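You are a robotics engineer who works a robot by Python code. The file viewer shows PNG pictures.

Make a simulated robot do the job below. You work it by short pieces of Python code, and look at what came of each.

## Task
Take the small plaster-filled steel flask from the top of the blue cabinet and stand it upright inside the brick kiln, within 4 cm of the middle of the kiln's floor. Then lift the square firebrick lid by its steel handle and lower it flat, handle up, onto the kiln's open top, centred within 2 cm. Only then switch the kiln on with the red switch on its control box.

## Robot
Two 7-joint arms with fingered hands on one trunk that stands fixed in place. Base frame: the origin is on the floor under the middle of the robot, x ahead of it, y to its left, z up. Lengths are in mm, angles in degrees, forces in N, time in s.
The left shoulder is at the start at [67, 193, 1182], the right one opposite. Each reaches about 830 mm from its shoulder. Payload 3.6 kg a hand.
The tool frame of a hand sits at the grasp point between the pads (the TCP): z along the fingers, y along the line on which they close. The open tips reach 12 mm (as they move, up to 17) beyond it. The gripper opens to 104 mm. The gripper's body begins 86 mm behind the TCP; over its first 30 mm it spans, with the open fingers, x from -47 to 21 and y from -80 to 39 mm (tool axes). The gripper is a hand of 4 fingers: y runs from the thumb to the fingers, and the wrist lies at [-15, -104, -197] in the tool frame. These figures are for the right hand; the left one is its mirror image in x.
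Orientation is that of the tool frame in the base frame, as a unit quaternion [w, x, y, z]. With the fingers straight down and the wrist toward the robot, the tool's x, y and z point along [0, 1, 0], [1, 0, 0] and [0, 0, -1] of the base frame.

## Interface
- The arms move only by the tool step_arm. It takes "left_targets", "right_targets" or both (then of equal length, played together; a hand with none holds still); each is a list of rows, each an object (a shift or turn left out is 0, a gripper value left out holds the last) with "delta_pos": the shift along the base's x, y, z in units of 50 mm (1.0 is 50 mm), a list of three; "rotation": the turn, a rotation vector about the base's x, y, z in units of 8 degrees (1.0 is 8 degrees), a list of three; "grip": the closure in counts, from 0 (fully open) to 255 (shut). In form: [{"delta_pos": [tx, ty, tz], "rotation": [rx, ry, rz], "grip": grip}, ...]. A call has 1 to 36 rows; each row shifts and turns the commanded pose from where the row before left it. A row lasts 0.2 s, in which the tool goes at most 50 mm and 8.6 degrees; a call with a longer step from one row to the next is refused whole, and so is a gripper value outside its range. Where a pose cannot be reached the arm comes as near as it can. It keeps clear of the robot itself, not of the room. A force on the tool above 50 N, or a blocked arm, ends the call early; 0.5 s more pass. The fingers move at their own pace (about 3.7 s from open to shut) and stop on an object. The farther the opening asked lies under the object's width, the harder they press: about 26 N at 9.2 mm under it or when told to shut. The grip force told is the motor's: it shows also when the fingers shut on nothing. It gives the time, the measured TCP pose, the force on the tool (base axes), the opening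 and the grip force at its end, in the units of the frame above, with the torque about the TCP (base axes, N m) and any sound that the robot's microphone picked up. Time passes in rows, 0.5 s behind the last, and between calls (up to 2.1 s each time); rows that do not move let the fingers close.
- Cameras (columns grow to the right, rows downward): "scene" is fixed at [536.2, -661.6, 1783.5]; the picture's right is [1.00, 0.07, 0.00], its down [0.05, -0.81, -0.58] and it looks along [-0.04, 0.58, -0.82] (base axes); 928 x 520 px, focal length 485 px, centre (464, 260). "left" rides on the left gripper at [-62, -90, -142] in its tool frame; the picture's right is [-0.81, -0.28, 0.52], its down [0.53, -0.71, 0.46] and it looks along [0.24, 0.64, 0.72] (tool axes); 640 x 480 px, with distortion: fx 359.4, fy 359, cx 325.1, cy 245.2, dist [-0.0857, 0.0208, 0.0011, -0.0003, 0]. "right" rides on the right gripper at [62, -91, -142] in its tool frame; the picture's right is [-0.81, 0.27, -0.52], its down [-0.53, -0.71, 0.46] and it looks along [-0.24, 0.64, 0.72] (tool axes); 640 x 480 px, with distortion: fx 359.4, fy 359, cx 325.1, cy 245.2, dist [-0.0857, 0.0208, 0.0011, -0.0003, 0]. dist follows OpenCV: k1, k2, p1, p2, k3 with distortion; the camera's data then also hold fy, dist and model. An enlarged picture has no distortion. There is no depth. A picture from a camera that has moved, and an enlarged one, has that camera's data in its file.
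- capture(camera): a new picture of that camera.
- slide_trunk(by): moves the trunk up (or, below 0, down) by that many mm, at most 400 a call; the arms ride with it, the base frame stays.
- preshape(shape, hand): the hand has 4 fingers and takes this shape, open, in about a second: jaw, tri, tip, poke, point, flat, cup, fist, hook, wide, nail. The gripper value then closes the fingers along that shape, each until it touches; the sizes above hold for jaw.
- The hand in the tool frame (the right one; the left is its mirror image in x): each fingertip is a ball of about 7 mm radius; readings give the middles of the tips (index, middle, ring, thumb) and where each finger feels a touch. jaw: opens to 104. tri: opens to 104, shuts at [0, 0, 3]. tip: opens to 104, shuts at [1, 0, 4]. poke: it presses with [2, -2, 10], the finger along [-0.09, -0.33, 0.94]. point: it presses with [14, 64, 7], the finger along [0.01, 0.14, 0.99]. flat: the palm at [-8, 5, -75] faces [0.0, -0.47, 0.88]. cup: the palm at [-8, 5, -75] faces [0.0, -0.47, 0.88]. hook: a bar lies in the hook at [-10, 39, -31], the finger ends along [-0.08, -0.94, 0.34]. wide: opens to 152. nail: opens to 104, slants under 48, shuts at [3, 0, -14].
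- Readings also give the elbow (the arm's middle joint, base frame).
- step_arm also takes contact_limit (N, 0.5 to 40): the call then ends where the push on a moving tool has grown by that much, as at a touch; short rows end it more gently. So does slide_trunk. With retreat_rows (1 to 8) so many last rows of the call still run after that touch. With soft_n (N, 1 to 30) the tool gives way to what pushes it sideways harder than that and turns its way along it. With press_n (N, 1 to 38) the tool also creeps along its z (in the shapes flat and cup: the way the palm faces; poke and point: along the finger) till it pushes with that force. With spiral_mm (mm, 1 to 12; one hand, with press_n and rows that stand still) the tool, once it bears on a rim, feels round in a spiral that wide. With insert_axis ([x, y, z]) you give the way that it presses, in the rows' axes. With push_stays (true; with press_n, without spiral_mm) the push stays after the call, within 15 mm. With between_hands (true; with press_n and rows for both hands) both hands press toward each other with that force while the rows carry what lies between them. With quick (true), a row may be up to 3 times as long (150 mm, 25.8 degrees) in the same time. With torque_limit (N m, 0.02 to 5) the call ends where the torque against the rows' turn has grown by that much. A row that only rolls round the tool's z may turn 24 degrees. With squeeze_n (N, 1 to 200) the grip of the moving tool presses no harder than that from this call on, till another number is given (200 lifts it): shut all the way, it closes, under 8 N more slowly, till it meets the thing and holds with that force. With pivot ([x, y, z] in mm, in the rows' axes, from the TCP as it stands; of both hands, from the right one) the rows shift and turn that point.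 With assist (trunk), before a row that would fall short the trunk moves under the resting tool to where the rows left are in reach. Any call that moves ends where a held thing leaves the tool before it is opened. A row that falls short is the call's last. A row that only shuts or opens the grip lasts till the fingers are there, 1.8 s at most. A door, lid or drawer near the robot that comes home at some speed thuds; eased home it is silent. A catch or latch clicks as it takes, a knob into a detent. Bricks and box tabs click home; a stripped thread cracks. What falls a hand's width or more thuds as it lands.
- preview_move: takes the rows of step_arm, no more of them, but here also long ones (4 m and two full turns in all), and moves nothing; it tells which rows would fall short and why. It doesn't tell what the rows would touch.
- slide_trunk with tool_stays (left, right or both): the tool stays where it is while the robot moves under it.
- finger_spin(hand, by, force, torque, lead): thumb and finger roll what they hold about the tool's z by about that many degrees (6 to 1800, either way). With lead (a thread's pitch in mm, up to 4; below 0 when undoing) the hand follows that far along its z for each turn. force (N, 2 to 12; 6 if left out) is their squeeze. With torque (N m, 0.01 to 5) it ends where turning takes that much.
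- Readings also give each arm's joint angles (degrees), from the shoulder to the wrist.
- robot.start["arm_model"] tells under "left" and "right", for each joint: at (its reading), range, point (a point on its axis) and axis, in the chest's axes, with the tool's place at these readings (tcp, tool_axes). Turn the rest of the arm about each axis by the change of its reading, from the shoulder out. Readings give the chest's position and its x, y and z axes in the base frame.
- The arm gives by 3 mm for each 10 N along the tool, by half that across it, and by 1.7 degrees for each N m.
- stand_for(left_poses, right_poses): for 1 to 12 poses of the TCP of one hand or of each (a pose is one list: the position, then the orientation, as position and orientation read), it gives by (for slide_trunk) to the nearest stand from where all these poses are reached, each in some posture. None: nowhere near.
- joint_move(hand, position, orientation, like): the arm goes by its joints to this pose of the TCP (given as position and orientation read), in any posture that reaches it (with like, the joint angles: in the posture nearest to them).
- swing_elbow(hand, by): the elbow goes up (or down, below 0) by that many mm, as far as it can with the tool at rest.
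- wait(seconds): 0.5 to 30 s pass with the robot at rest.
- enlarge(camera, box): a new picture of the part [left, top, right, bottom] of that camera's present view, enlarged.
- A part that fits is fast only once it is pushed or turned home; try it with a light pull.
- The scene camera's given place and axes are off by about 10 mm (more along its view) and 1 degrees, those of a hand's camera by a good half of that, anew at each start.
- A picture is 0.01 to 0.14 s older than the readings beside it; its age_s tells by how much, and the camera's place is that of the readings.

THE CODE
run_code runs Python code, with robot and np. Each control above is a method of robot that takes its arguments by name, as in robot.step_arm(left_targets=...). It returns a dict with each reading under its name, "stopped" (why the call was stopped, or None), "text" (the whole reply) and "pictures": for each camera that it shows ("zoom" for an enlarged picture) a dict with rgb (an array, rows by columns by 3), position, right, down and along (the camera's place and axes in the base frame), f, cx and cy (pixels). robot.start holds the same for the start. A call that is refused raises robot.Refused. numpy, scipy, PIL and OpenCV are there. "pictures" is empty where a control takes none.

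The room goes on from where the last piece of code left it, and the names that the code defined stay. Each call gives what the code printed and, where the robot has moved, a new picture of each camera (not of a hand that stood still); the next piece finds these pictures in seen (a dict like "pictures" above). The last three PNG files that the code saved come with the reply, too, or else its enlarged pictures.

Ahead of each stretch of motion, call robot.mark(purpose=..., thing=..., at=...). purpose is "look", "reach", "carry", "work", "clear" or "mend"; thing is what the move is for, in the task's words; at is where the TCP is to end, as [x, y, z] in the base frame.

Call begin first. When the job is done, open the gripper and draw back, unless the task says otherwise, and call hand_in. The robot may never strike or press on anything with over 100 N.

Request:
begin()

```text
The code runs in /workdir/runs/start0.
time: 0.0
left_position: [519.1, 197.2, 1206.6]
left_orientation: [0.001, 0.707, 0.707, 0.0]
left_ft_force: [0.9, -0.7, -0.1]
left_ft_torque: [0.02, -0.02, 0.01]
left_finger_gap: 103.8
left_finger_force: 0.1
left_shape: jaw
left_fingertips: [[-6.4, 57.7, 3.7], [10.7, 58.9, 4.2], [28.3, 60.4, -0.4], [0.6, -59.2, 1.6]]
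left_joint angles: [115.6, 42.3, -43.3, 104.9, 66.3, -113.1, 46.2]
left_elbow: [312.5, 388.2, 1197.7]
right_position: [360.3, -215.9, 1286.1]
right_orientation: [0.0, 0.707, 0.708, -0.001]
right_ft_force: [-0.1, -0.6, -0.6]
right_ft_torque: [0.0, 0.0, 0.02]
right_finger_gap: 103.7
right_finger_force: 0.0
right_shape: jaw
right_fingertips: [[6.3, 58.0, 3.1], [-11.1, 58.9, 4.3], [-28.2, 59.3, 0.1], [0.1, -59.2, 1.5]]
right_joint angles: [30.5, 125.7, 45.7, 118.5, -61.3, 81.7, -130.2]
right_elbow: [75.5, -435.3, 1383.2]
trunk travel left (down, up): [-415.0, 121.0]
chest position: [49.7, 0.9, 1191.1]
chest axes: [[0.8914, -0.0002, -0.4533], [0.0002, 1.0, 0.0], [0.4533, -0.0001, 0.8914]]
at 0 s; pictures: scene, right, left
```

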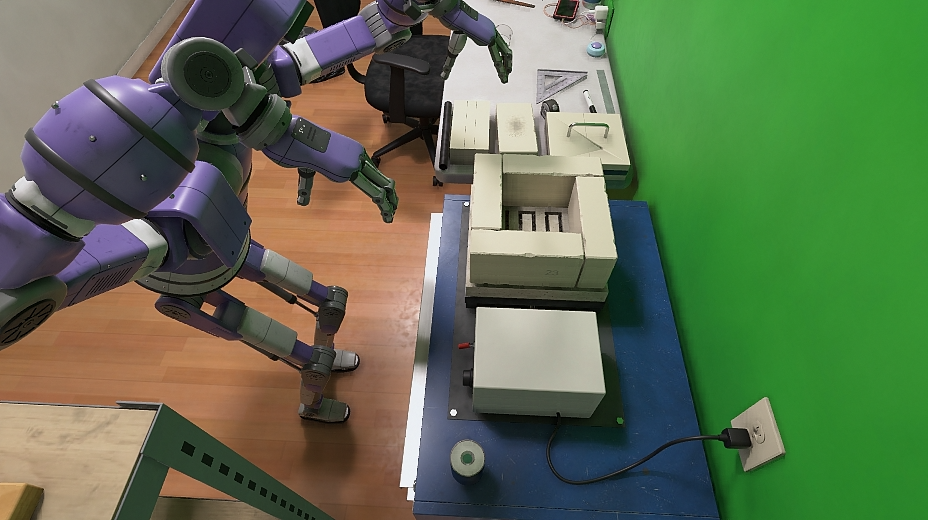

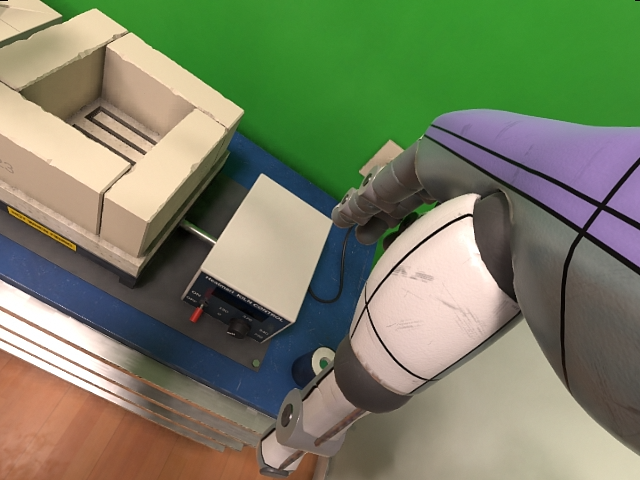

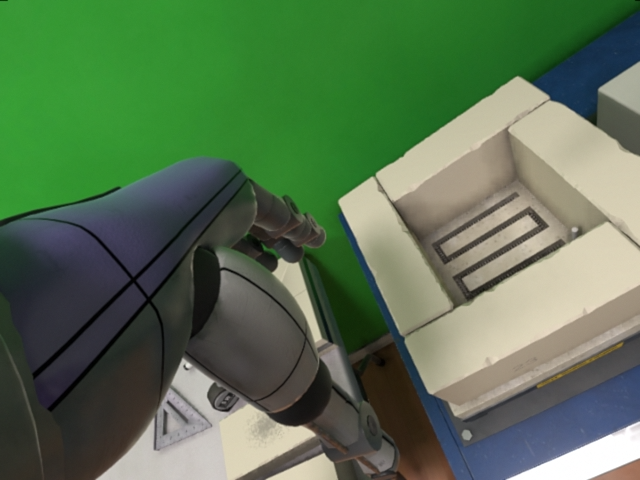

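```python
import numpy as np, json
from PIL import Image
s=robot.start
print(s.keys())
for c,p in s['pictures'].items():
    print(c,{k:(v if k!='rgb' else v.shape) for k,v in p.items()})
print(json.dumps(s['arm_model'],default=lambda x:np.array(x).tolist()))
def save(p,name,scale=1):
    im=Image.fromarray(np.array(p['rgb']).astype(np.uint8))
    if scale!=1: im=im.resize((int(im.width*scale),int(im.height*scale)),Image.LANCZOS)
    im.save(name)
Z={}
def zoom(cam,box,name):
    r=robot.enlarge(camera=cam,box=box)
    p=r['pictures']['zoom']; Z[name]=p; save(p,name+'.png')
    print(name,{k:(v if k!='rgb' else v.shape) for k,v in p.items()})
    return p
zoom('scene',[420,410,540,500],'s_flask')
zoom('scene',[440,130,640,320],'s_kiln')
zoom('scene',[520,80,660,190],'s_lid')
```

```text
dict_keys(['stopped', 'text', 'time', 'left_position', 'left_orientation', 'left_ft_force', 'left_ft_torque', 'left_finger_gap', 'left_finger_force', 'left_shape', 'left_fingertips', 'left_joint angles', 'left_elbow', 'right_position', 'right_orientation', 'right_ft_force', 'right_ft_torque', 'right_finger_gap', 'right_finger_force', 'right_shape', 'right_fingertips', 'right_joint angles', 'right_elbow', 'trunk travel left (down, up)', 'chest position', 'chest axes', 'pictures', 'arm_model'])
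scene {'position': array([ 536.2, -661.6, 1783.5]), 'right': array([0.9978, 0.0664, 0.    ]), 'down': array([ 0.0542, -0.8145, -0.5776]), 'along': array([-0.0383,  0.5764, -0.8163]), 'f': 485.0, 'cx': 464.0, 'cy': 260.0, 'age_s': 0.041, 'rgb': (520, 928, 3)}
right {'position': array([ 269.7, -152.8, 1427.4]), 'right': array([ 0.2745, -0.8105,  0.5175]), 'down': array([-0.7144, -0.5322, -0.4543]), 'along': array([ 0.6436, -0.245 , -0.7251]), 'f': 359.4, 'cx': 325.1, 'cy': 245.2, 'fy': 359.0, 'dist': array([-0.0857,  0.0208,  0.0011, -0.0003,  0.    ]), 'model': 'radial', 'age_s': 0.023, 'rgb': (480, 640, 3)}
left {'position': array([ 429. ,  134.5, 1348.2]), 'right': array([-0.2751, -0.8104, -0.5173]), 'down': array([-0.7134,  0.5327, -0.4553]), 'along': array([ 0.6445,  0.2438, -0.7247]), 'f': 359.4, 'cx': 325.1, 'cy': 245.2, 'fy': 359.0, 'dist': array([-0.0857,  0.0208,  0.0011, -0.0003,  0.    ]), 'model': 'radial', 'age_s': 0.03, 'rgb': (480, 640, 3)}
{"left": {"at": [115.61, 42.29, -43.33, 104.9, 66.28, -113.12, 46.22], "range": [[-66.0, 170.0], [-23.0, 147.0], [-147.0, 147.0], [2.0, 144.0], [-164.0, 164.0], [-115.0, 115.0], [-172.0, 172.0]], "point": [[20.0, 124.6, 0.0], [20.0, 192.6, 0.0], [82.4, 255.6, 29.9], [231.1, 387.8, 124.7], [243.9, 341.8, 208.7], [229.6, 211.8, 354.5], [279.0, 211.8, 330.4]], "axis": [[0.0, -1.0, 0.0], [-0.4322, 0.0, 0.9018], [-0.667, -0.6729, -0.3197], [0.738, -0.5381, -0.4072], [0.073, 0.6636, -0.7446], [-0.3173, -0.6923, -0.6481], [-0.8982, 0.0003, 0.4395]], "slides": [false, false, false, false, false, false, false], "tcp": [412.1, 196.7, 226.0], "tool_axes": [[0.0, 1.0, -0.0007], [0.8916, 0.0003, 0.4529], [0.4529, -0.0006, -0.8916]]}, "right": {"at": [30.53, 125.74, 45.68, 118.54, -61.27, 81.65, -130.24], "range": [[-66.0, 170.0], [-23.0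, 147.0], [-147.0, 147.0], [2.0, 144.0], [-164.0, 164.0], [-115.0, 115.0], [-172.0, 172.0]], "point": [[20.0, -124.6, 0.0], [20.0, -192.6, 0.0], [-7.8, -268.6, 47.1], [-63.6, -433.7, 181.9], [-29.0, -379.1, 253.8], [51.5, -231.2, 353.8], [100.9, -231.3, 329.7]], "axis": [[0.0, -1.0, 0.0], [-0.8614, 0.0, -0.508], [-0.2967, -0.8117, 0.5031], [-0.9043, 0.4081, 0.1251], [0.4114, 0.7549, 0.5108], [-0.3347, 0.6464, -0.6857], [0.8985, -0.0003, -0.4389]], "slides": [false, false, false, false, false, false, false], "tcp": [234.1, -216.3, 225.4], "tool_axes": [[0.0005, 1.0, 0.0004], [0.8913, -0.0006, 0.4535], [0.4535, 0.0001, -0.8913]]}}
s_flask {'position': array([ 536.2, -661.6, 1783.5]), 'right': array([0.9978, 0.0664, 0.    ]), 'down': array([ 0.0542, -0.8145, -0.5776]), 'along': array([-0.0383,  0.5764, -0.8163]), 'f': 2802.3, 'cx': 371.6, 'cy': -866.7, 'age_s': 0.041, 'rgb': (520, 928, 3)}
s_kiln {'position': array([ 536.2, -661.6, 1783.5]), 'right': array([0.9978, 0.0664, 0.    ]), 'down': array([ 0.0542, -0.8145, -0.5776]), 'along': array([-0.0383,  0.5764, -0.8163]), 'f': 1327.4, 'cx': 256.0, 'cy': 355.8, 'age_s': 0.041, 'rgb': (520, 928, 3)}
s_lid {'position': array([ 536.2, -661.6, 1783.5]), 'right': array([0.9978, 0.0664, 0.    ]), 'down': array([ 0.0542, -0.8145, -0.5776]), 'along': array([-0.0383,  0.5764, -0.8163]), 'f': 2292.8, 'cx': -131.6, 'cy': 850.9, 'age_s': 0.041, 'rgb': (520, 928, 3)}
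at 0 s; pictures: s_flask.png, s_kiln.png, s_lid.png
```

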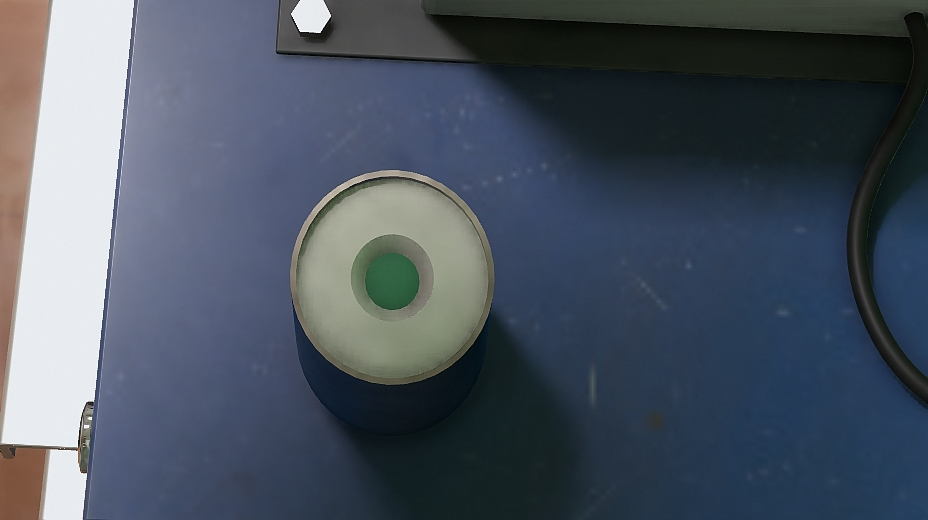

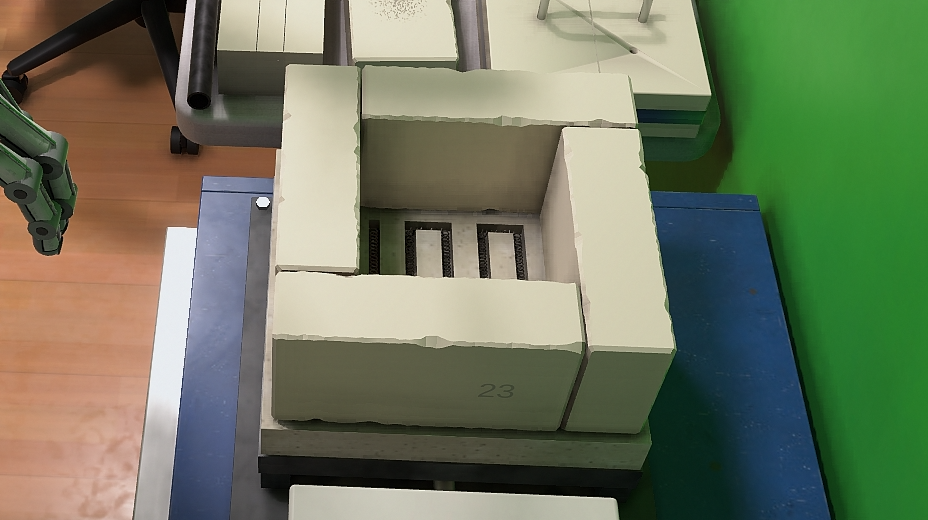

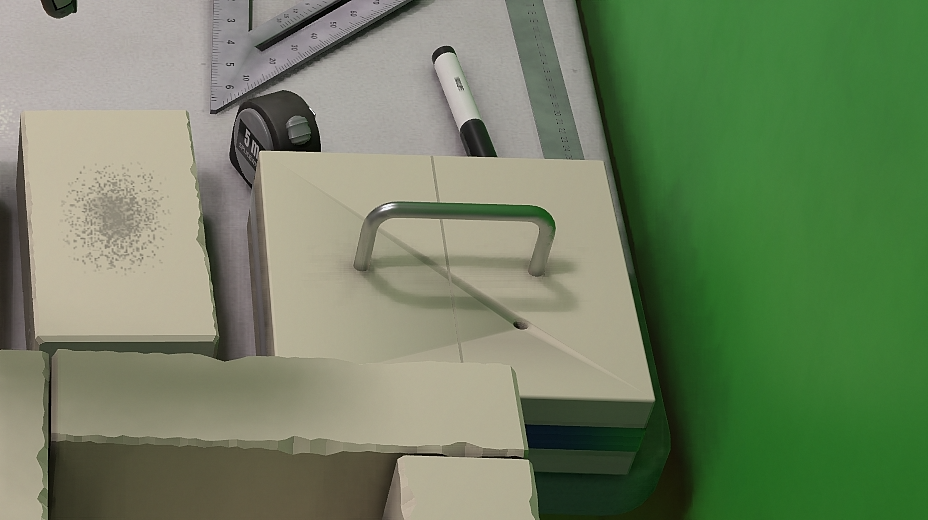

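```python
zoom('right',[0,0,260,290],'r_kiln')
zoom('right',[160,240,360,400],'r_box')
zoom('left',[320,60,640,440],'l_kiln')
```

```text
r_kiln {'position': array([ 269.7, -152.8, 1427.4]), 'right': array([ 0.2745, -0.8105,  0.5175]), 'down': array([-0.7144, -0.5322, -0.4543]), 'along': array([ 0.6436, -0.245 , -0.7251]), 'f': 546.7, 'cx': 543.8, 'cy': 407.8, 'age_s': 0.023, 'rgb': (480, 640, 3)}
r_box {'position': array([ 269.7, -152.8, 1427.4]), 'right': array([ 0.2745, -0.8105,  0.5175]), 'down': array([-0.7144, -0.5322, -0.4543]), 'along': array([ 0.6436, -0.245 , -0.7251]), 'f': 1044.3, 'cx': 515.9, 'cy': 15.5, 'age_s': 0.023, 'rgb': (480, 640, 3)}
l_kiln {'position': array([ 429. ,  134.5, 1348.2]), 'right': array([-0.2751, -0.8104, -0.5173]), 'down': array([-0.7134,  0.5327, -0.4553]), 'along': array([ 0.6445,  0.2438, -0.7247]), 'f': 419.8, 'cx': 222.2, 'cy': 234.6, 'age_s': 0.03, 'rgb': (480, 640, 3)}
at 0 s; pictures: r_kiln.png, r_box.png, l_kiln.png
```

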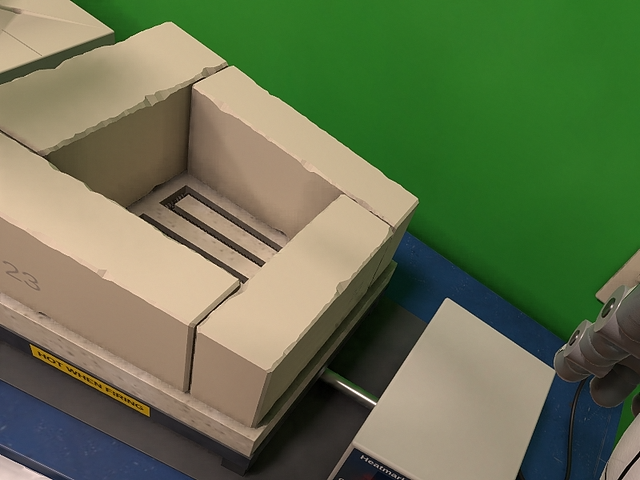

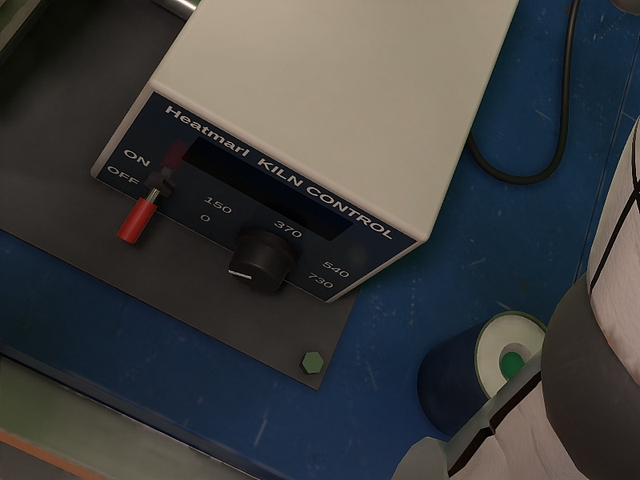

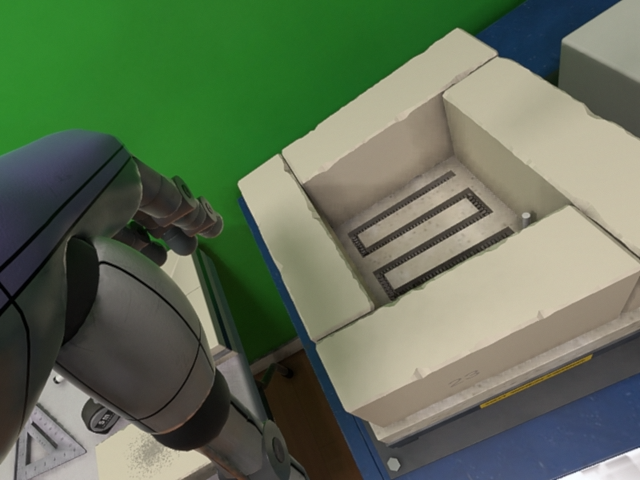

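```python
zoom('left',[480,60,640,260],'l_k2')
zoom('scene',[440,290,630,430],'s_box')
zoom('right',[170,275,250,335],'r_sw')
```

```text
l_k2 {'position': array([ 429. ,  134.5, 1348.2]), 'right': array([-0.2751, -0.8104, -0.5173]), 'down': array([-0.7134,  0.5327, -0.4553]), 'along': array([ 0.6445,  0.2438, -0.7247]), 'f': 797.5, 'cx': -153.5, 'cy': 445.8, 'age_s': 0.03, 'rgb': (480, 640, 3)}
s_box {'position': array([ 536.2, -661.6, 1783.5]), 'right': array([0.9978, 0.0664, 0.    ]), 'down': array([ 0.0542, -0.8145, -0.5776]), 'along': array([-0.0383,  0.5764, -0.8163]), 'f': 1801.5, 'cx': 200.3, 'cy': -111.4, 'age_s': 0.041, 'rgb': (520, 928, 3)}
r_sw {'position': array([ 269.7, -152.8, 1427.4]), 'right': array([ 0.2745, -0.8105,  0.5175]), 'down': array([-0.7144, -0.5322, -0.4543]), 'along': array([ 0.6436, -0.245 , -0.7251]), 'f': 2778.9, 'cx': 1223.3, 'cy': -230.1, 'age_s': 0.023, 'rgb': (480, 640, 3)}
at 0 s; pictures: l_k2.png, s_box.png, r_sw.png
```

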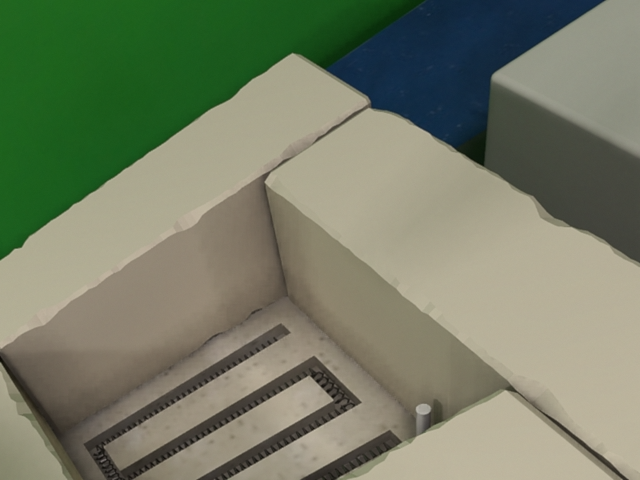

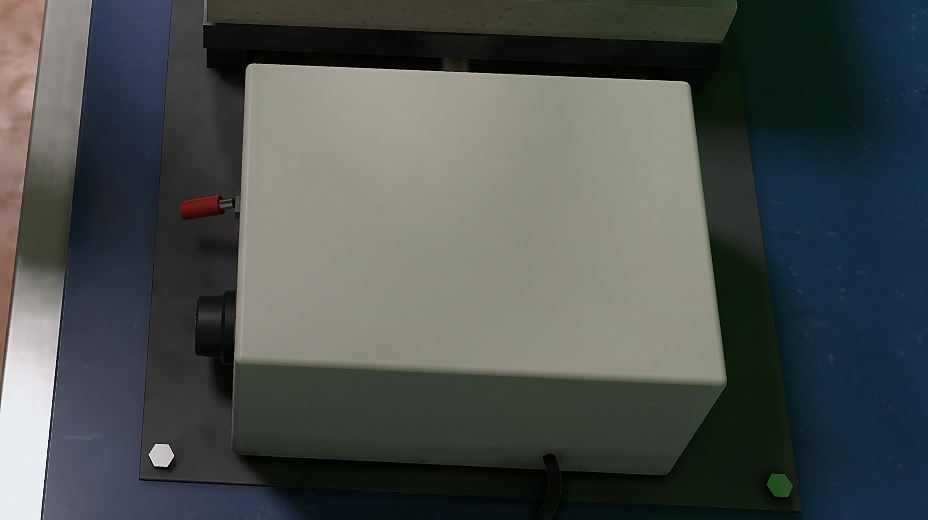

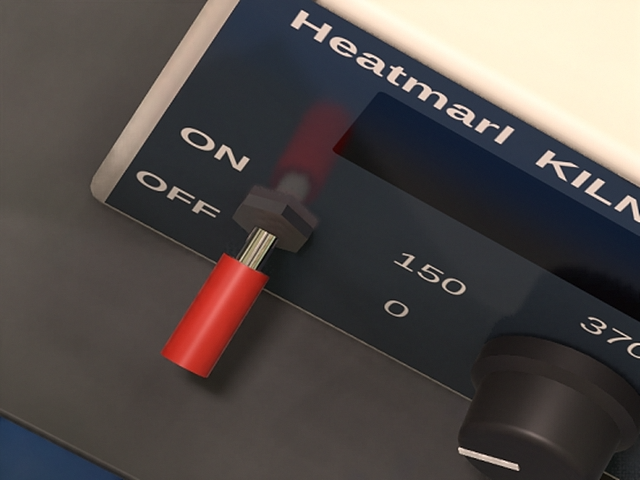

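```python
zoom('scene',[430,320,510,400],'s_sw')
zoom('right',[0,0,140,105],'r_lid')
zoom('left',[330,160,570,450],'l_k3')
```

```text
s_sw {'position': array([ 536.2, -661.6, 1783.5]), 'right': array([0.9978, 0.0664, 0.    ]), 'down': array([ 0.0542, -0.8145, -0.5776]), 'along': array([-0.0383,  0.5764, -0.8163]), 'f': 3152.6, 'cx': 425.0, 'cy': -390.0, 'age_s': 0.041, 'rgb': (520, 928, 3)}
r_lid {'position': array([ 269.7, -152.8, 1427.4]), 'right': array([ 0.2745, -0.8105,  0.5175]), 'down': array([-0.7144, -0.5322, -0.4543]), 'along': array([ 0.6436, -0.245 , -0.7251]), 'f': 1407.7, 'cx': 1389.8, 'cy': 1050.2, 'age_s': 0.023, 'rgb': (480, 640, 3)}
l_k3 {'position': array([ 429. ,  134.5, 1348.2]), 'right': array([-0.2751, -0.8104, -0.5173]), 'down': array([-0.7134,  0.5327, -0.4553]), 'along': array([ 0.6445,  0.2438, -0.7247]), 'f': 562.2, 'cx': 112.4, 'cy': 139.7, 'age_s': 0.03, 'rgb': (480, 640, 3)}
at 0 s; pictures: s_sw.png, r_lid.png, l_k3.png
```

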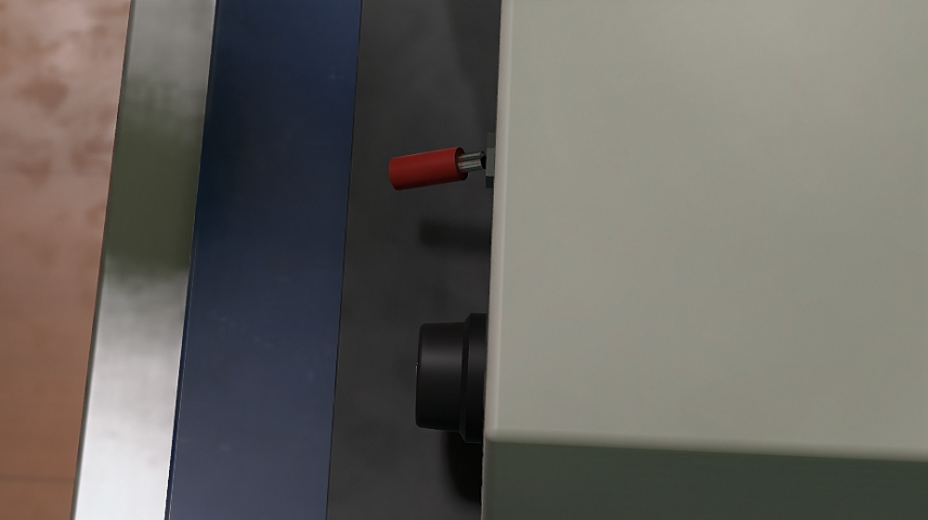

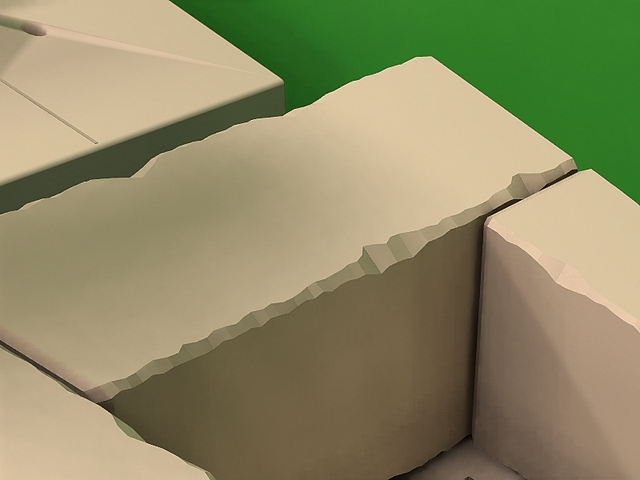

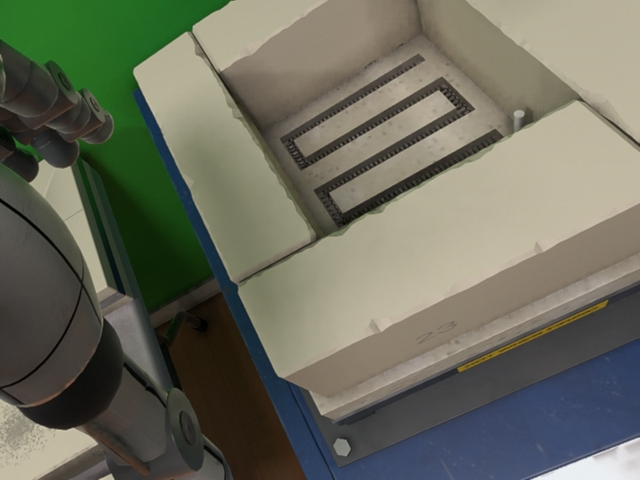

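```python
from scipy.optimize import least_squares
from scipy.spatial.transform import Rotation as R
obs={
'LB_far_out':[('s_kiln',629,73),('r_kiln',170,21),('l_kiln',238,182),('r_lid',430,56),('l_k3',134,69)],
'FB_out_left':[('s_kiln',640,129),('r_kiln',232,66),('l_kiln',282,151),('r_lid',592,169)],
'FB_in_left':[('s_kiln',563,127),('r_kiln',193,84),('r_lid',488,218)],
'FB_out_right':[('s_kiln',676,348),('r_kiln',418,200),('l_kiln',458,27),('l_k2',294,53)],
'FB_in_right':[('s_kiln',588,346),('r_kiln',393,226),('l_k2',369,100)],
'RB_far_in':[('s_kiln',577,283),('r_kiln',342,194),('l_k2',269,176)],
'RB_near_out':[('s_kiln',272,335),('r_kiln',268,371)],
'RB_near_in':[('s_kiln',275,272),('r_kiln',197,327)],
'NB_right_in':[('s_kiln',357,268),('r_kiln',240,281),('l_k2',505,390)],
'NB_right_out':[('s_kiln',277,266),('r_kiln',189,325)],
'NB_left_out':[('s_kiln',286,65),('l_k3',279,376)],
'NB_left_in':[('s_kiln',358,66),('l_k3',238,288)],
'boltFL':[('s_kiln',263,203),('l_k3',342,447)],
'boltFR':[('s_box',161,455),('r_box',313,362)],
'box_farleft':[('s_box',689,83),('r_kiln',446,298),('l_k2',494,75)],
'box_frontleft':[('s_box',248,66),('r_box',151,83)],
'box_frontright':[('s_box',237,361),('r_box',424,239)],
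'lid_c':[('s_lid',654,401),('r_lid',283,80)],
'lid_hole':[('s_lid',520,325),('r_lid',34,29)],
'sw_tip':[('s_sw',392,174),('r_sw',185,364)],
'sw_redbase':[('s_sw',462,163),('r_sw',245,264)],
'floor_farleft':[('s_kiln',540,214),('r_kiln',187,173)],
'groove1':[('s_kiln',524,225),('r_kiln',186,185),('l_k3',280,138)],
'groove2':[('s_kiln',477,224),('r_kiln',160,202),('l_k3',301,170)],
}
def camof(n): return {'s':0,'r':1,'l':2}[n[0]]
def proj(p,X,d=np.zeros(6)):
    Rm=R.from_rotvec(np.radians(d[3:])).as_matrix()
    v=np.array(X)-(p['position']+d[:3])
    a=np.array([Rm@p['right'],Rm@p['down'],Rm@p['along']])@v
    return np.array([p['cx']+p['f']*a[0]/a[2],p['cy']+p['f']*a[1]/a[2]])
def ray(p,u,v,d=np.zeros(6)):
    Rm=R.from_rotvec(np.radians(d[3:])).as_matrix()
    r=Rm@(p['right']*(u-p['cx'])/p['f']+p['down']*(v-p['cy'])/p['f']+p['along'])
    return p['position']+d[:3], r/np.linalg.norm(r)
def tri(rays):
    A=np.zeros((3,3));b=np.zeros(3)
    for o,r in rays:
        M=np.eye(3)-np.outer(r,r);A+=M;b+=M@o
    X=np.linalg.solve(A,b)
    return X,[np.linalg.norm(np.cross(X-o,r)) for o,r in rays]
names=list(obs)
X0=[]
for n in names:
    X,e=tri([ray(Z[c],u,v) for c,u,v in obs[n]]);X0.append(X);print(n,X.round(1),np.round(e,1))
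def res(x):
    D=x[:18].reshape(3,6);P=x[18:].reshape(-1,3);r=[]
    for n,X in zip(names,P):
        for c,u,v in obs[n]:
            p=Z[c]; r+=list((proj(p,X,D[camof(c)])-[u,v])/max(1.0,p['f']/800))
    r+=list(D[0]/[7,7,10,.7,.7,.7])+list(D[1]/[4,4,4,.4,.4,.4])+list(D[2]/[4,4,4,.4,.4,.4])
    return np.array(r)
sol=least_squares(res,np.r_[np.zeros(18),np.ravel(X0)],loss='soft_l1')
D=sol.x[:18].reshape(3,6);P=dict(zip(names,sol.x[18:].reshape(-1,3)))
print(D.round(2))
for n in names: print(n,P[n].round(1),[np.round(proj(Z[c],P[n],D[camof(c)])-[u,v],1).tolist() for c,u,v in obs[n]])
```

```text
LB_far_out [ 790.7  210.7 1010.3] [11.3 10.4  5.3  9.7  5.7]
FB_out_left [ 797.6  150.7 1006. ] [11.6  9.1  7.3  8.8]
FB_in_left [ 741.2  155.6 1003.4] [14.6  7.6  7. ]
FB_out_right [803.  -72.6 999.9] [ 7.  11.8  3.2  3.1]
FB_in_right [742.5 -71.3 998.8] [ 9.3 12.   3.5]
RB_far_in [737.4 -13.3 999.2] [ 8.9 12.2  4.2]
RB_near_out [515.4 -69.1 987.5] [10.6 10.6]
RB_near_in [514.1  -9.5 991.4] [12.1 12.1]
NB_right_in [574.1  -8.1 998.1] [10.  10.7  2. ]
NB_right_out [514.7  -2.4 988.5] [10.9 10.9]
NB_left_out [510.1 207.7 994.2] [6.1 6.1]
NB_left_in [569.7 207.2 996.6] [3.8 3.8]
boltFL [490. 229. 790.] [6.1 6.1]
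boltFR [ 499.2 -333.9  773.4] [8.1 8.1]
box_farleft [ 770.  -159.   928.1] [ 8.2 12.   4.8]
box_frontleft [ 536.4 -157.2  913.9] [10. 10.]
box_frontright [ 539.3 -328.   911.9] [8.4 8.4]
lid_c [943.7 397.3 817.8] [11.2 11.2]
lid_hole [867.9 455.6 821.7] [11.3 11.3]
sw_tip [ 501.8 -193.5  798. ] [10.1 10.1]
sw_redbase [ 525.  -192.6  807.6] [9.5 9.5]
floor_farleft [742.1 156.7 886. ] [9.7 9.7]
groove1 [723.2 138.4 892. ] [10.  13.   3.6]
groove2 [682.6 137.8 892.4] [11.1 13.3  2.9]
[[ 1.46  4.55  1.34 -0.04  0.15 -0.95]
 [-0.29 -6.89 -5.68 -0.77  0.06 -0.23]
 [-0.18  2.66  4.75  0.4  -0.04  0.25]]
LB_far_out [814.3 219.3 987.7] [[-0.5, 0.6], [0.8, 0.4], [0.1, -0.1], [-0.6, -0.7], [-0.3, 0.1]]
FB_out_left [816.5 152.8 987.4] [[-0.0, 0.1], [1.2, -0.2], [-0.2, -0.5], [-2.0, 0.6]]
FB_in_left [752.2 151.5 990.2] [[0.3, -1.8], [0.4, 0.6], [-0.4, -0.0]]
FB_out_right [815.2 -75.3 990.1] [[-0.6, 1.0], [-0.1, -0.3], [-0.2, 0.6], [0.0, -0.4]]
FB_in_right [752.1 -74.7 990.8] [[1.0, -1.6], [0.5, 0.1], [0.2, 0.3]]
RB_far_in [747.6 -15.8 989.6] [[-1.5, -0.5], [0.8, 0.6], [-0.4, -0.0]]
RB_near_out [518.5 -76.6 989.8] [[0.0, -0.0], [0.0, 0.0]]
RB_near_in [518.9 -15.8 991. ] [[0.9, -1.8], [0.1, 0.6]]
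NB_right_in [581.5 -10.  988.3] [[0.5, 1.5], [-0.7, -0.4], [0.1, -0.1]]
NB_right_out [519.4  -9.1 987.5] [[-0.2, 0.3], [-0.0, -0.1]]
NB_left_out [519.  218.2 986.2] [[1.1, -0.4], [0.2, 0.2]]
NB_left_in [579.8 218.1 986.7] [[-1.1, 0.6], [-0.2, -0.2]]
boltFL [497.5 240.  781. ] [[0.2, -0.0], [0.0, 0.0]]
boltFR [ 497.  -340.1  791.4] [[-0.8, 0.5], [-0.0, -0.3]]
box_farleft [ 777.9 -163.8  920.4] [[0.3, -0.2], [0.1, -0.1], [0.1, 0.1]]
box_frontleft [ 537.1 -165.5  921.3] [[0.0, -0.0], [0.0, 0.0]]
box_frontright [ 537.5 -333.5  922.9] [[0.1, -0.1], [0.0, 0.0]]
lid_c [963.9 400.6 796.7] [[0.1, -0.7], [0.0, 0.2]]
lid_hole [889.6 464.3 796.8] [[-0.0, 0.1], [-0.0, -0.0]]
sw_tip [ 501.6 -202.5  812.5] [[0.7, -0.6], [0.1, 0.5]]
sw_redbase [ 524.4 -201.8  820.6] [[-1.2, 0.9], [-0.1, -0.8]]
floor_farleft [751.9 151.2 875.9] [[-0.5, 2.1], [-0.1, -0.7]]
groove1 [737.8 142.1 873.2] [[0.1, 0.2], [0.1, -0.2], [0.1, 0.1]]
groove2 [696.1 141.8 873.6] [[0.8, -0.5], [-0.2, 0.2], [0.2, -0.1]]
at 0 s; pictures: none, as the robot has not moved
```

```python
from PIL import ImageDraw
def Rq(q): return R.from_quat([q[1],q[2],q[3],q[0]])
def tips(st,h): return np.array(st[h+'_position'])+Rq(st[h+'_orientation']).apply(np.array(st[h+'_fingertips']))
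def overlay(name,pts,d,out,rad=None,scale=1):
    p=Z[name]; im=Image.fromarray(np.array(p['rgb']).astype(np.uint8))
    if scale!=1: im=im.resize((im.width*scale,im.height*scale),Image.LANCZOS)
    dr=ImageDraw.Draw(im)
    for X in pts:
        u,v=proj(p,X,d)*scale
        r=2 if rad is None else scale*rad*p['f']/np.dot(X-p['position'],p['along'])
        dr.ellipse([u-r,v-r,u+r,v+r],outline=(255,0,0))
    im.save(out)
zoom('scene',[280,150,420,235],'s_rh')
zoom('scene',[420,20,540,95],'s_lh')
overlay('s_rh',tips(s,'right'),D[0],'o1.png',7)
overlay('s_lh',tips(s,'left'),D[0],'o2.png',7)
for h,n in (('right','s_rh'),('left','s_lh')):
    print([proj(Z[n],X,D[0]).round(1) for X in tips(s,h)])
```

```text
s_rh {'position': array([ 536.2, -661.6, 1783.5]), 'right': array([0.9978, 0.0664, 0.    ]), 'down': array([ 0.0542, -0.8145, -0.5776]), 'along': array([-0.0383,  0.5764, -0.8163]), 'f': 2967.1, 'cx': 1161.4, 'cy': 672.9, 'age_s': 0.041, 'rgb': (520, 928, 3)}
s_lh {'position': array([ 536.2, -661.6, 1783.5]), 'right': array([0.9978, 0.0664, 0.    ]), 'down': array([ 0.0542, -0.8145, -0.5776]), 'along': array([-0.0383,  0.5764, -0.8163]), 'f': 3362.7, 'cx': 353.1, 'cy': 1664.0, 'age_s': 0.041, 'rgb': (520, 928, 3)}
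[array([738.9, 319.1]), array([733.4, 381. ]), array([722.6, 427.7]), array([218.2, 316.5])]
[array([642.5, 426.3]), array([646.5, 392.4]), array([652.7, 342.4]), array([236.6, 394.5])]
at 0 s; pictures: s_lh.png, o1.png, o2.png
```

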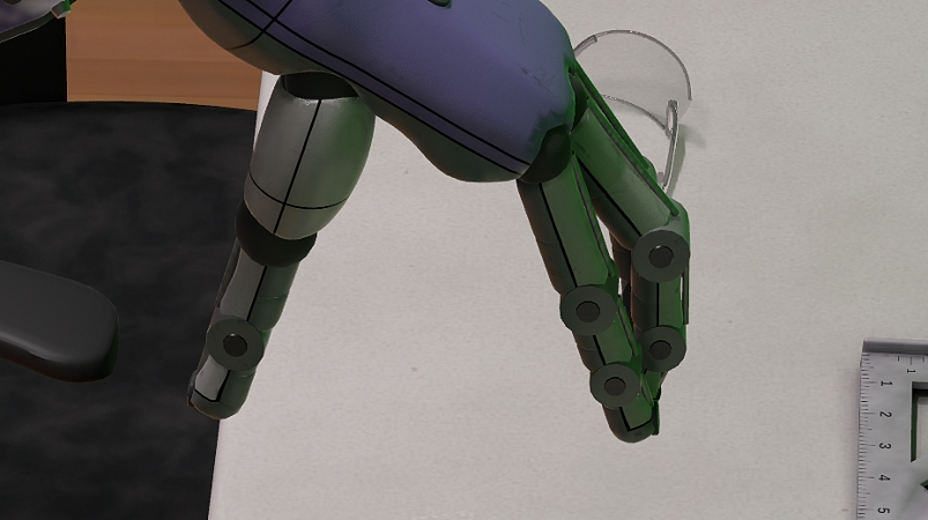

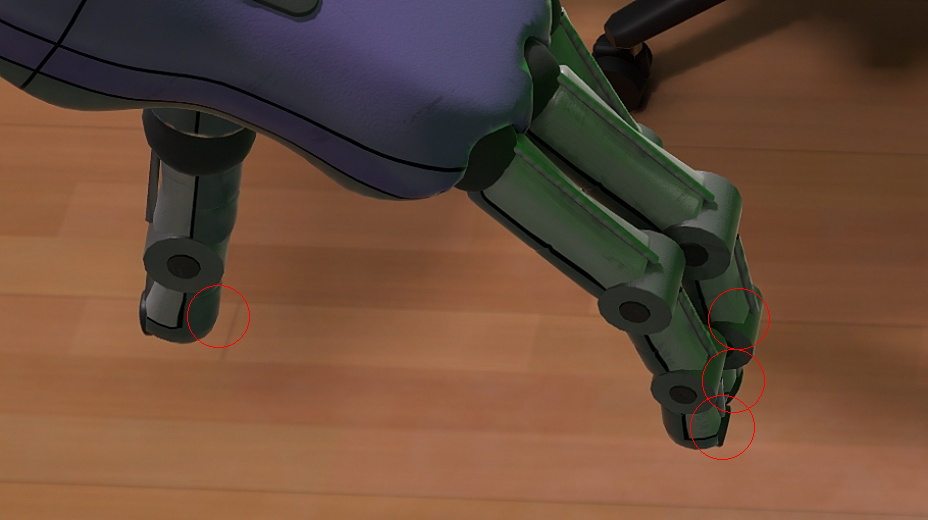

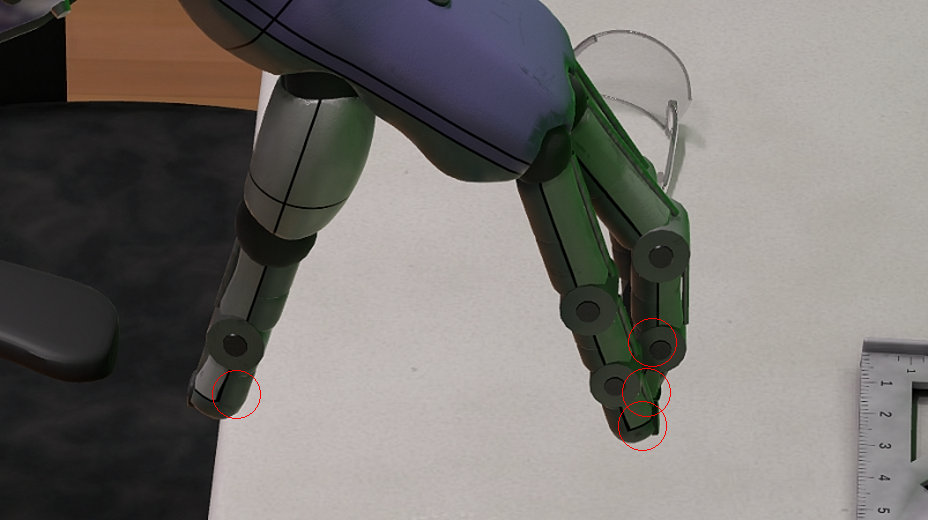

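```python
known=[('s_rh',tips(s,'right')[3],182,311),('s_rh',tips(s,'right')[2],694,418),('s_lh',tips(s,'left')[3],217,392),('s_lh',tips(s,'left')[0],632,418)]
groups=[(['LB_far_out','FB_out_left','FB_in_left','FB_out_right','FB_in_right','RB_far_in','RB_near_out','RB_near_in','NB_right_in','NB_right_out','NB_left_out','NB_left_in'],1.2),(['boltFL','boltFR'],0.7),(['box_farleft','box_frontleft','box_frontright'],1.0)]
def res(x):
    D=x[:18].reshape(3,6);Pp=dict(zip(names,x[18:].reshape(-1,3)));r=[]
    for n in names:
        for c,u,v in obs[n]:
            p=Z[c]; r+=list((proj(p,Pp[n],D[camof(c)])-[u,v])/max(1.0,p['f']/800))
    for c,X,u,v in known: r+=list((proj(Z[c],X,D[0])-[u,v])/5)
    for g,sg in groups:
        z=np.array([Pp[n][2] for n in g]); r+=list((z-z.mean())/sg)
    r+=list(D[0]/[7,7,10,.7,.7,.7])+list(D[1]/[4,4,4,.4,.4,.4])+list(D[2]/[4,4,4,.4,.4,.4])
    return np.array(r)
sol=least_squares(res,sol.x)
D=sol.x[:18].reshape(3,6);P=dict(zip(names,sol.x[18:].reshape(-1,3)))
print(D.round(2))
for n in names: print(n,P[n].round(1),[np.round(proj(Z[c],P[n],D[camof(c)])-[u,v],1).tolist() for c,u,v in obs[n]])
for c,X,u,v in known: print((proj(Z[c],X,D[0])-[u,v]).round(1))
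def onz(c,u,v,z):
    o,r=ray(Z[c],u,v,D[camof(c)]);return o+r*(z-o[2])/r[2]
def T(*a): return tri([ray(Z[c],u,v,D[camof(c)]) for c,u,v in a])
print('flask green',T(('s_flask',392,281),('r_box',513,367)))
zl=P['lid_c'][2]
for uv in [(260,152),(604,161),(654,401),(361,267),(537,273)]: print(onz('s_lid',*uv,zl).round(1))
zoom('right',[280,335,350,395],'r_flask')
```

```text
[[ 9.15  4.97 -9.11  0.36  0.45 -0.91]
 [ 4.53 -5.49 -9.56 -0.51  0.11 -0.35]
 [ 3.91  2.    1.43  0.55 -0.05  0.19]]
LB_far_out [814.8 218.3 988.6] [[-0.8, 0.5], [0.7, 0.5], [-0.0, -0.3], [-0.9, -0.4], [-0.5, -0.2]]
FB_out_left [816.8 152.3 988.2] [[-0.4, -0.2], [1.2, -0.2], [-0.2, -0.9], [-1.9, 0.5]]
FB_in_left [754.8 152.4 989.2] [[1.4, -1.5], [0.3, 0.8], [-0.7, 0.4]]
FB_out_right [816.3 -73.8 988.9] [[-0.5, 0.9], [0.1, -0.3], [-0.2, 0.7], [0.0, -0.3]]
FB_in_right [753.8 -73.3 989.3] [[1.2, -1.2], [0.8, 0.4], [0.2, 0.6]]
RB_far_in [749.1 -14.6 988.8] [[-1.6, -0.6], [0.9, 0.7], [-0.5, -0.0]]
RB_near_out [521.7 -74.2 988.6] [[-0.2, -0.1], [0.1, -0.0]]
RB_near_in [522.7 -13.4 989. ] [[1.5, -1.2], [-0.1, 0.8]]
NB_right_in [584.   -8.4 988.3] [[0.0, 1.0], [-0.6, -0.6], [0.2, -0.2]]
NB_right_out [522.   -7.7 988.2] [[-1.0, -0.4], [0.3, -0.3]]
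NB_left_out [522.  217.2 988.6] [[0.8, -0.5], [0.2, 0.1]]
NB_left_in [582.1 217.2 988.6] [[-1.5, 0.6], [-0.3, -0.3]]
boltFL [500.4 238.6 789.1] [[0.7, -1.4], [0.4, 0.0]]
boltFR [ 499.8 -335.1  789.3] [[-0.7, 1.5], [-0.4, -0.4]]
box_farleft [ 778.9 -161.2  919.9] [[0.5, -0.7], [0.3, -0.3], [0.2, 0.2]]
box_frontleft [ 539.9 -162.3  920. ] [[-0.2, 0.1], [0.0, -0.1]]
box_frontright [ 540.3 -329.4  920.1] [[-0.3, 0.7], [-0.2, -0.2]]
lid_c [961.2 396.9 802.1] [[0.1, -0.6], [0.0, 0.2]]
lid_hole [887.7 459.7 802.8] [[-0.1, 0.6], [-0.0, -0.1]]
sw_tip [ 504.2 -198.5  812.2] [[0.6, -0.5], [0.1, 0.4]]
sw_redbase [ 526.9 -197.8  820.3] [[-1.4, 1.1], [-0.1, -0.9]]
floor_farleft [752.3 151.2 878.3] [[-0.7, 1.8], [-0.1, -0.8]]
groove1 [738.7 142.4 875.1] [[0.1, 0.1], [0.1, -0.2], [0.1, 0.2]]
groove2 [697.3 142.1 875.7] [[0.8, -0.6], [-0.2, 0.2], [0.2, -0.0]]
[ 3.7 -1.2]
[-0.2  1.9]
[ 3.6 -0.9]
[-3.   3.3]
flask green (array([ 532.90566455, -437.45903994,  850.47306956]), [np.float64(1.1246139181837878), np.float64(1.1246139181839157)])
[734.9 624.9 802.1]
[962.  624.8 802.1]
[961.2 396.5 802.1]
[793.4 511.7 802.1]
[904.5 510.6 802.1]
r_flask {'position': array([ 269.7, -152.8, 1427.4]), 'right': array([ 0.2745, -0.8105,  0.5175]), 'down': array([-0.7144, -0.5322, -0.4543]), 'along': array([ 0.6436, -0.245 , -0.7251]), 'f': 2789.0, 'cx': 399.3, 'cy': -700.7, 'age_s': 0.023, 'rgb': (480, 640, 3)}
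at 0 s; pictures: r_flask.png
```

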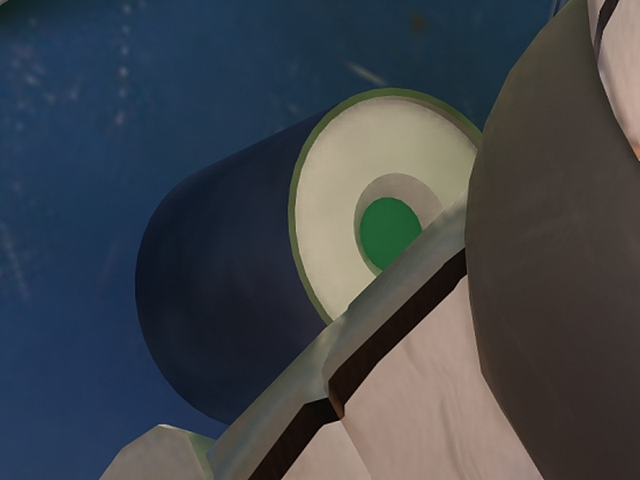

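```python
rim=[('s_flask',290,277),('s_flask',495,277),('s_flask',392,170),('s_flask',392,385),('r_flask',289,210),('r_flask',392,88),('r_flask',327,322),('r_flask',480,132),('r_flask',330,112)]
bot=[('s_flask',392,436),('r_flask',135,285),('r_flask',163,200),('r_flask',170,388),('r_flask',215,421)]
def rf(x):
    cx,cy,r,zt,zb=x;o=[]
    for c,u,v in rim: o.append(np.hypot(*(onz(c,u,v,zt)[:2]-[cx,cy]))-r)
    for c,u,v in bot: o.append(np.hypot(*(onz(c,u,v,zb)[:2]-[cx,cy]))-r)
    return o
f=least_squares(rf,[533,-437,32,858,783]);print(f.x.round(1),np.round(f.fun,1))
def ony(c,u,v,y):
    o,r=ray(Z[c],u,v,D[camof(c)]);return o+r*(y-o[1])/r[1]
for uv in [(460,211),(460,203),(460,220),(395,209),(530,213),(370,228),(547,228)]: print(uv,ony('s_lid',*uv,511).round(1))
print('lid bottom',ony('s_lid',647,428,396.5).round(1), ony('s_lid',600,427,396.5).round(1))
print('pin', onz('l_k2',423,409,905),onz('l_k2',423,409,915),onz('l_k2',423,409,925),onz('l_k2',423,409,935))
print('floor corner',onz('l_k2',288,297,875))
zoom('scene',[555,105,625,150],'s_handle')
zoom('scene',[590,140,650,200],'s_lid2')
zoom('left',[545,200,605,260],'l_pin')
```

```text
[ 532.9 -437.4   31.7  858.3  781.1] [-0.9  1.4  0.6 -0.2  0.  -0.2  0.1 -0.2 -0.3 -0.5 -0.6 -0.8  0.7  0.8]
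(460, 211) [846.6 511.  848.5]
(460, 203) [845.4 511.  854.6]
(460, 220) [848.  511.  841.6]
(395, 209) [806.6 511.  848.7]
(530, 213) [889.7 511.  848.4]
(370, 228) [793.7 511.  833.6]
(547, 228) [902.7 511.  837.3]
lid bottom [962.9 396.5 779.8] [934.4 396.5 779.5]
pin [630.72921303  -9.40036102 905.        ] [626.28023477  -6.11906382 915.        ] [621.83125652  -2.83776662 925.        ] [6.17382278e+02 4.43530578e-01 9.35000000e+02]
floor corner [753.55116167 -13.39424982 875.        ]
s_handle {'position': array([ 536.2, -661.6, 1783.5]), 'right': array([0.9978, 0.0664, 0.    ]), 'down': array([ 0.0542, -0.8145, -0.5776]), 'along': array([-0.0383,  0.5764, -0.8163]), 'f': 5604.6, 'cx': -992.0, 'cy': 1791.1, 'age_s': 0.041, 'rgb': (520, 928, 3)}
s_lid2 {'position': array([ 536.2, -661.6, 1783.5]), 'right': array([0.9978, 0.0664, 0.    ]), 'down': array([ 0.0542, -0.8145, -0.5776]), 'along': array([-0.0383,  0.5764, -0.8163]), 'f': 4203.4, 'cx': -888.0, 'cy': 1040.0, 'age_s': 0.041, 'rgb': (520, 928, 3)}
l_pin {'position': array([ 429. ,  134.5, 1348.2]), 'right': array([-0.2751, -0.8104, -0.5173]), 'down': array([-0.7134,  0.5327, -0.4553]), 'along': array([ 0.6445,  0.2438, -0.7247]), 'f': 2729.8, 'cx': -1661.5, 'cy': 363.8, 'age_s': 0.03, 'rgb': (480, 640, 3)}
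at 0 s; pictures: s_handle.png, s_lid2.png, l_pin.png
```

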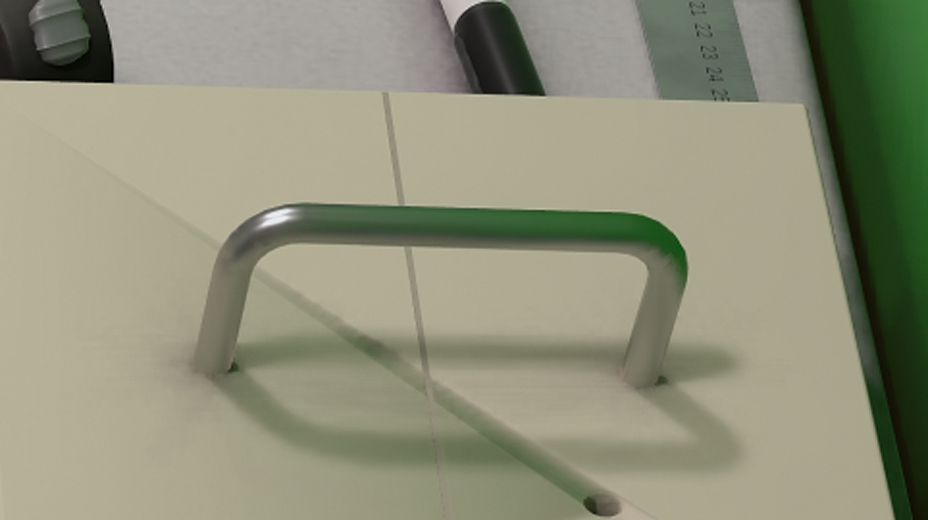

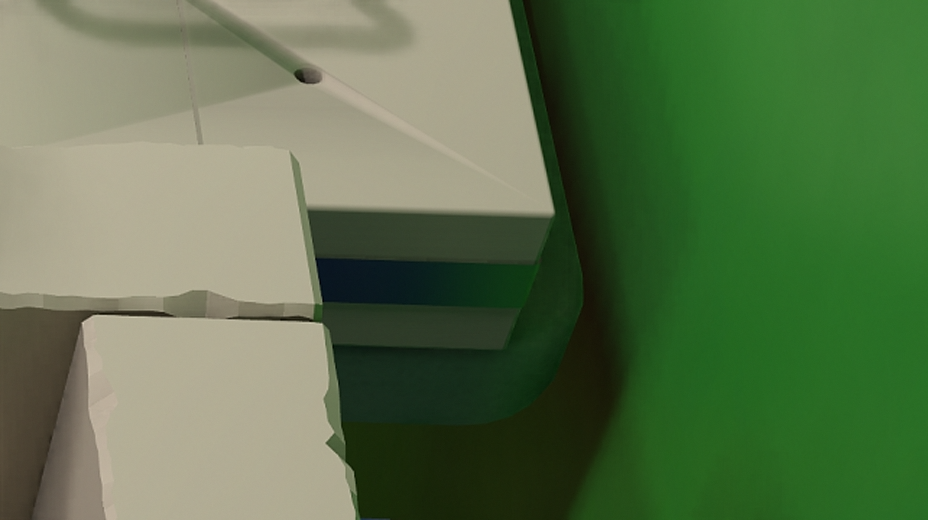

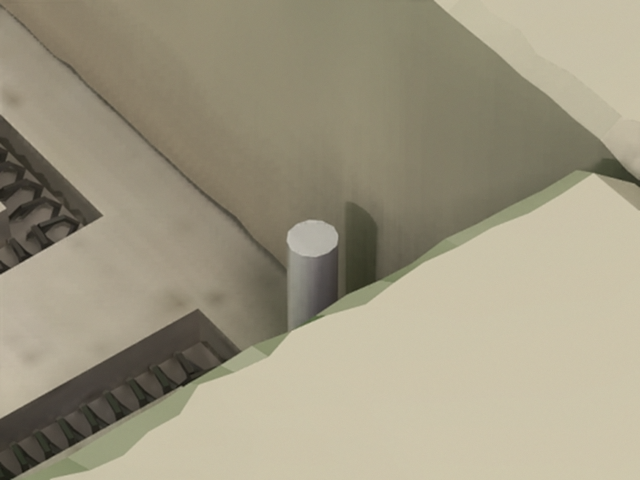

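```python
zoom('scene',[0,330,380,520],'s_shelf')
zoom('scene',[0,0,460,380],'s_robot')
zoom('right',[240,380,400,480],'r_low')
def Rtool(yaw=0,pitch=0,roll=0):
    R0=R.from_matrix(np.array([[0,1,0],[1,0,0],[0,0,-1]]).T)
    return R.from_euler('z',yaw,degrees=True)*R0*R.from_euler('x',pitch,degrees=True)*R.from_euler('y',roll,degrees=True)
def q(Rr):
    x=Rr.as_quat();return [float(x[3]),float(x[0]),float(x[1]),float(x[2])]
def pose(p,Rr): return [float(a) for a in p]+q(Rr)
for yaw in (-45,-20,0,20,45):
    print('flask',yaw,robot.stand_for(right_poses=[pose([533,-437,838],Rtool(yaw))])['text'])
    print('kiln',yaw,robot.stand_for(right_poses=[pose([669,71,932],Rtool(yaw)),pose([669,71,1080],Rtool(yaw))])['text'])
for yaw in (90,-90):
    print('lid',yaw,robot.stand_for(left_poses=[pose([848,511,840],Rtool(yaw))]))
```

```text
s_shelf {'position': array([ 536.2, -661.6, 1783.5]), 'right': array([0.9978, 0.0664, 0.    ]), 'down': array([ 0.0542, -0.8145, -0.5776]), 'along': array([-0.0383,  0.5764, -0.8163]), 'f': 1184.4, 'cx': 1133.1, 'cy': -114.9, 'age_s': 0.041, 'rgb': (520, 928, 3)}
s_robot {'position': array([ 536.2, -661.6, 1783.5]), 'right': array([0.9978, 0.0664, 0.    ]), 'down': array([ 0.0542, -0.8145, -0.5776]), 'along': array([-0.0383,  0.5764, -0.8163]), 'f': 663.7, 'cx': 634.9, 'cy': 355.8, 'age_s': 0.041, 'rgb': (520, 928, 3)}
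r_low {'position': array([ 269.7, -152.8, 1427.4]), 'right': array([ 0.2745, -0.8105,  0.5175]), 'down': array([-0.7144, -0.5322, -0.4543]), 'along': array([ 0.6436, -0.245 , -0.7251]), 'f': 1384.2, 'cx': 340.1, 'cy': -492.7, 'age_s': 0.023, 'rgb': (480, 640, 3)}
flask -45 by: 0.0
kiln -45 by: None
flask -20 by: 0.0
kiln -20 by: None
flask 0 by: 0.0
kiln 0 by: 0.0
flask 20 by: -100.0
kiln 20 by: 0.0
flask 45 by: -200.0
kiln 45 by: None
lid 90 {'stopped': None, 'text': 'by: None', 'by': None, 'pictures': {}}
lid -90 {'stopped': None, 'text': 'by: None', 'by': None, 'pictures': {}}
at 0 s; pictures: scene, s_shelf.png, s_robot.png, r_low.png
```

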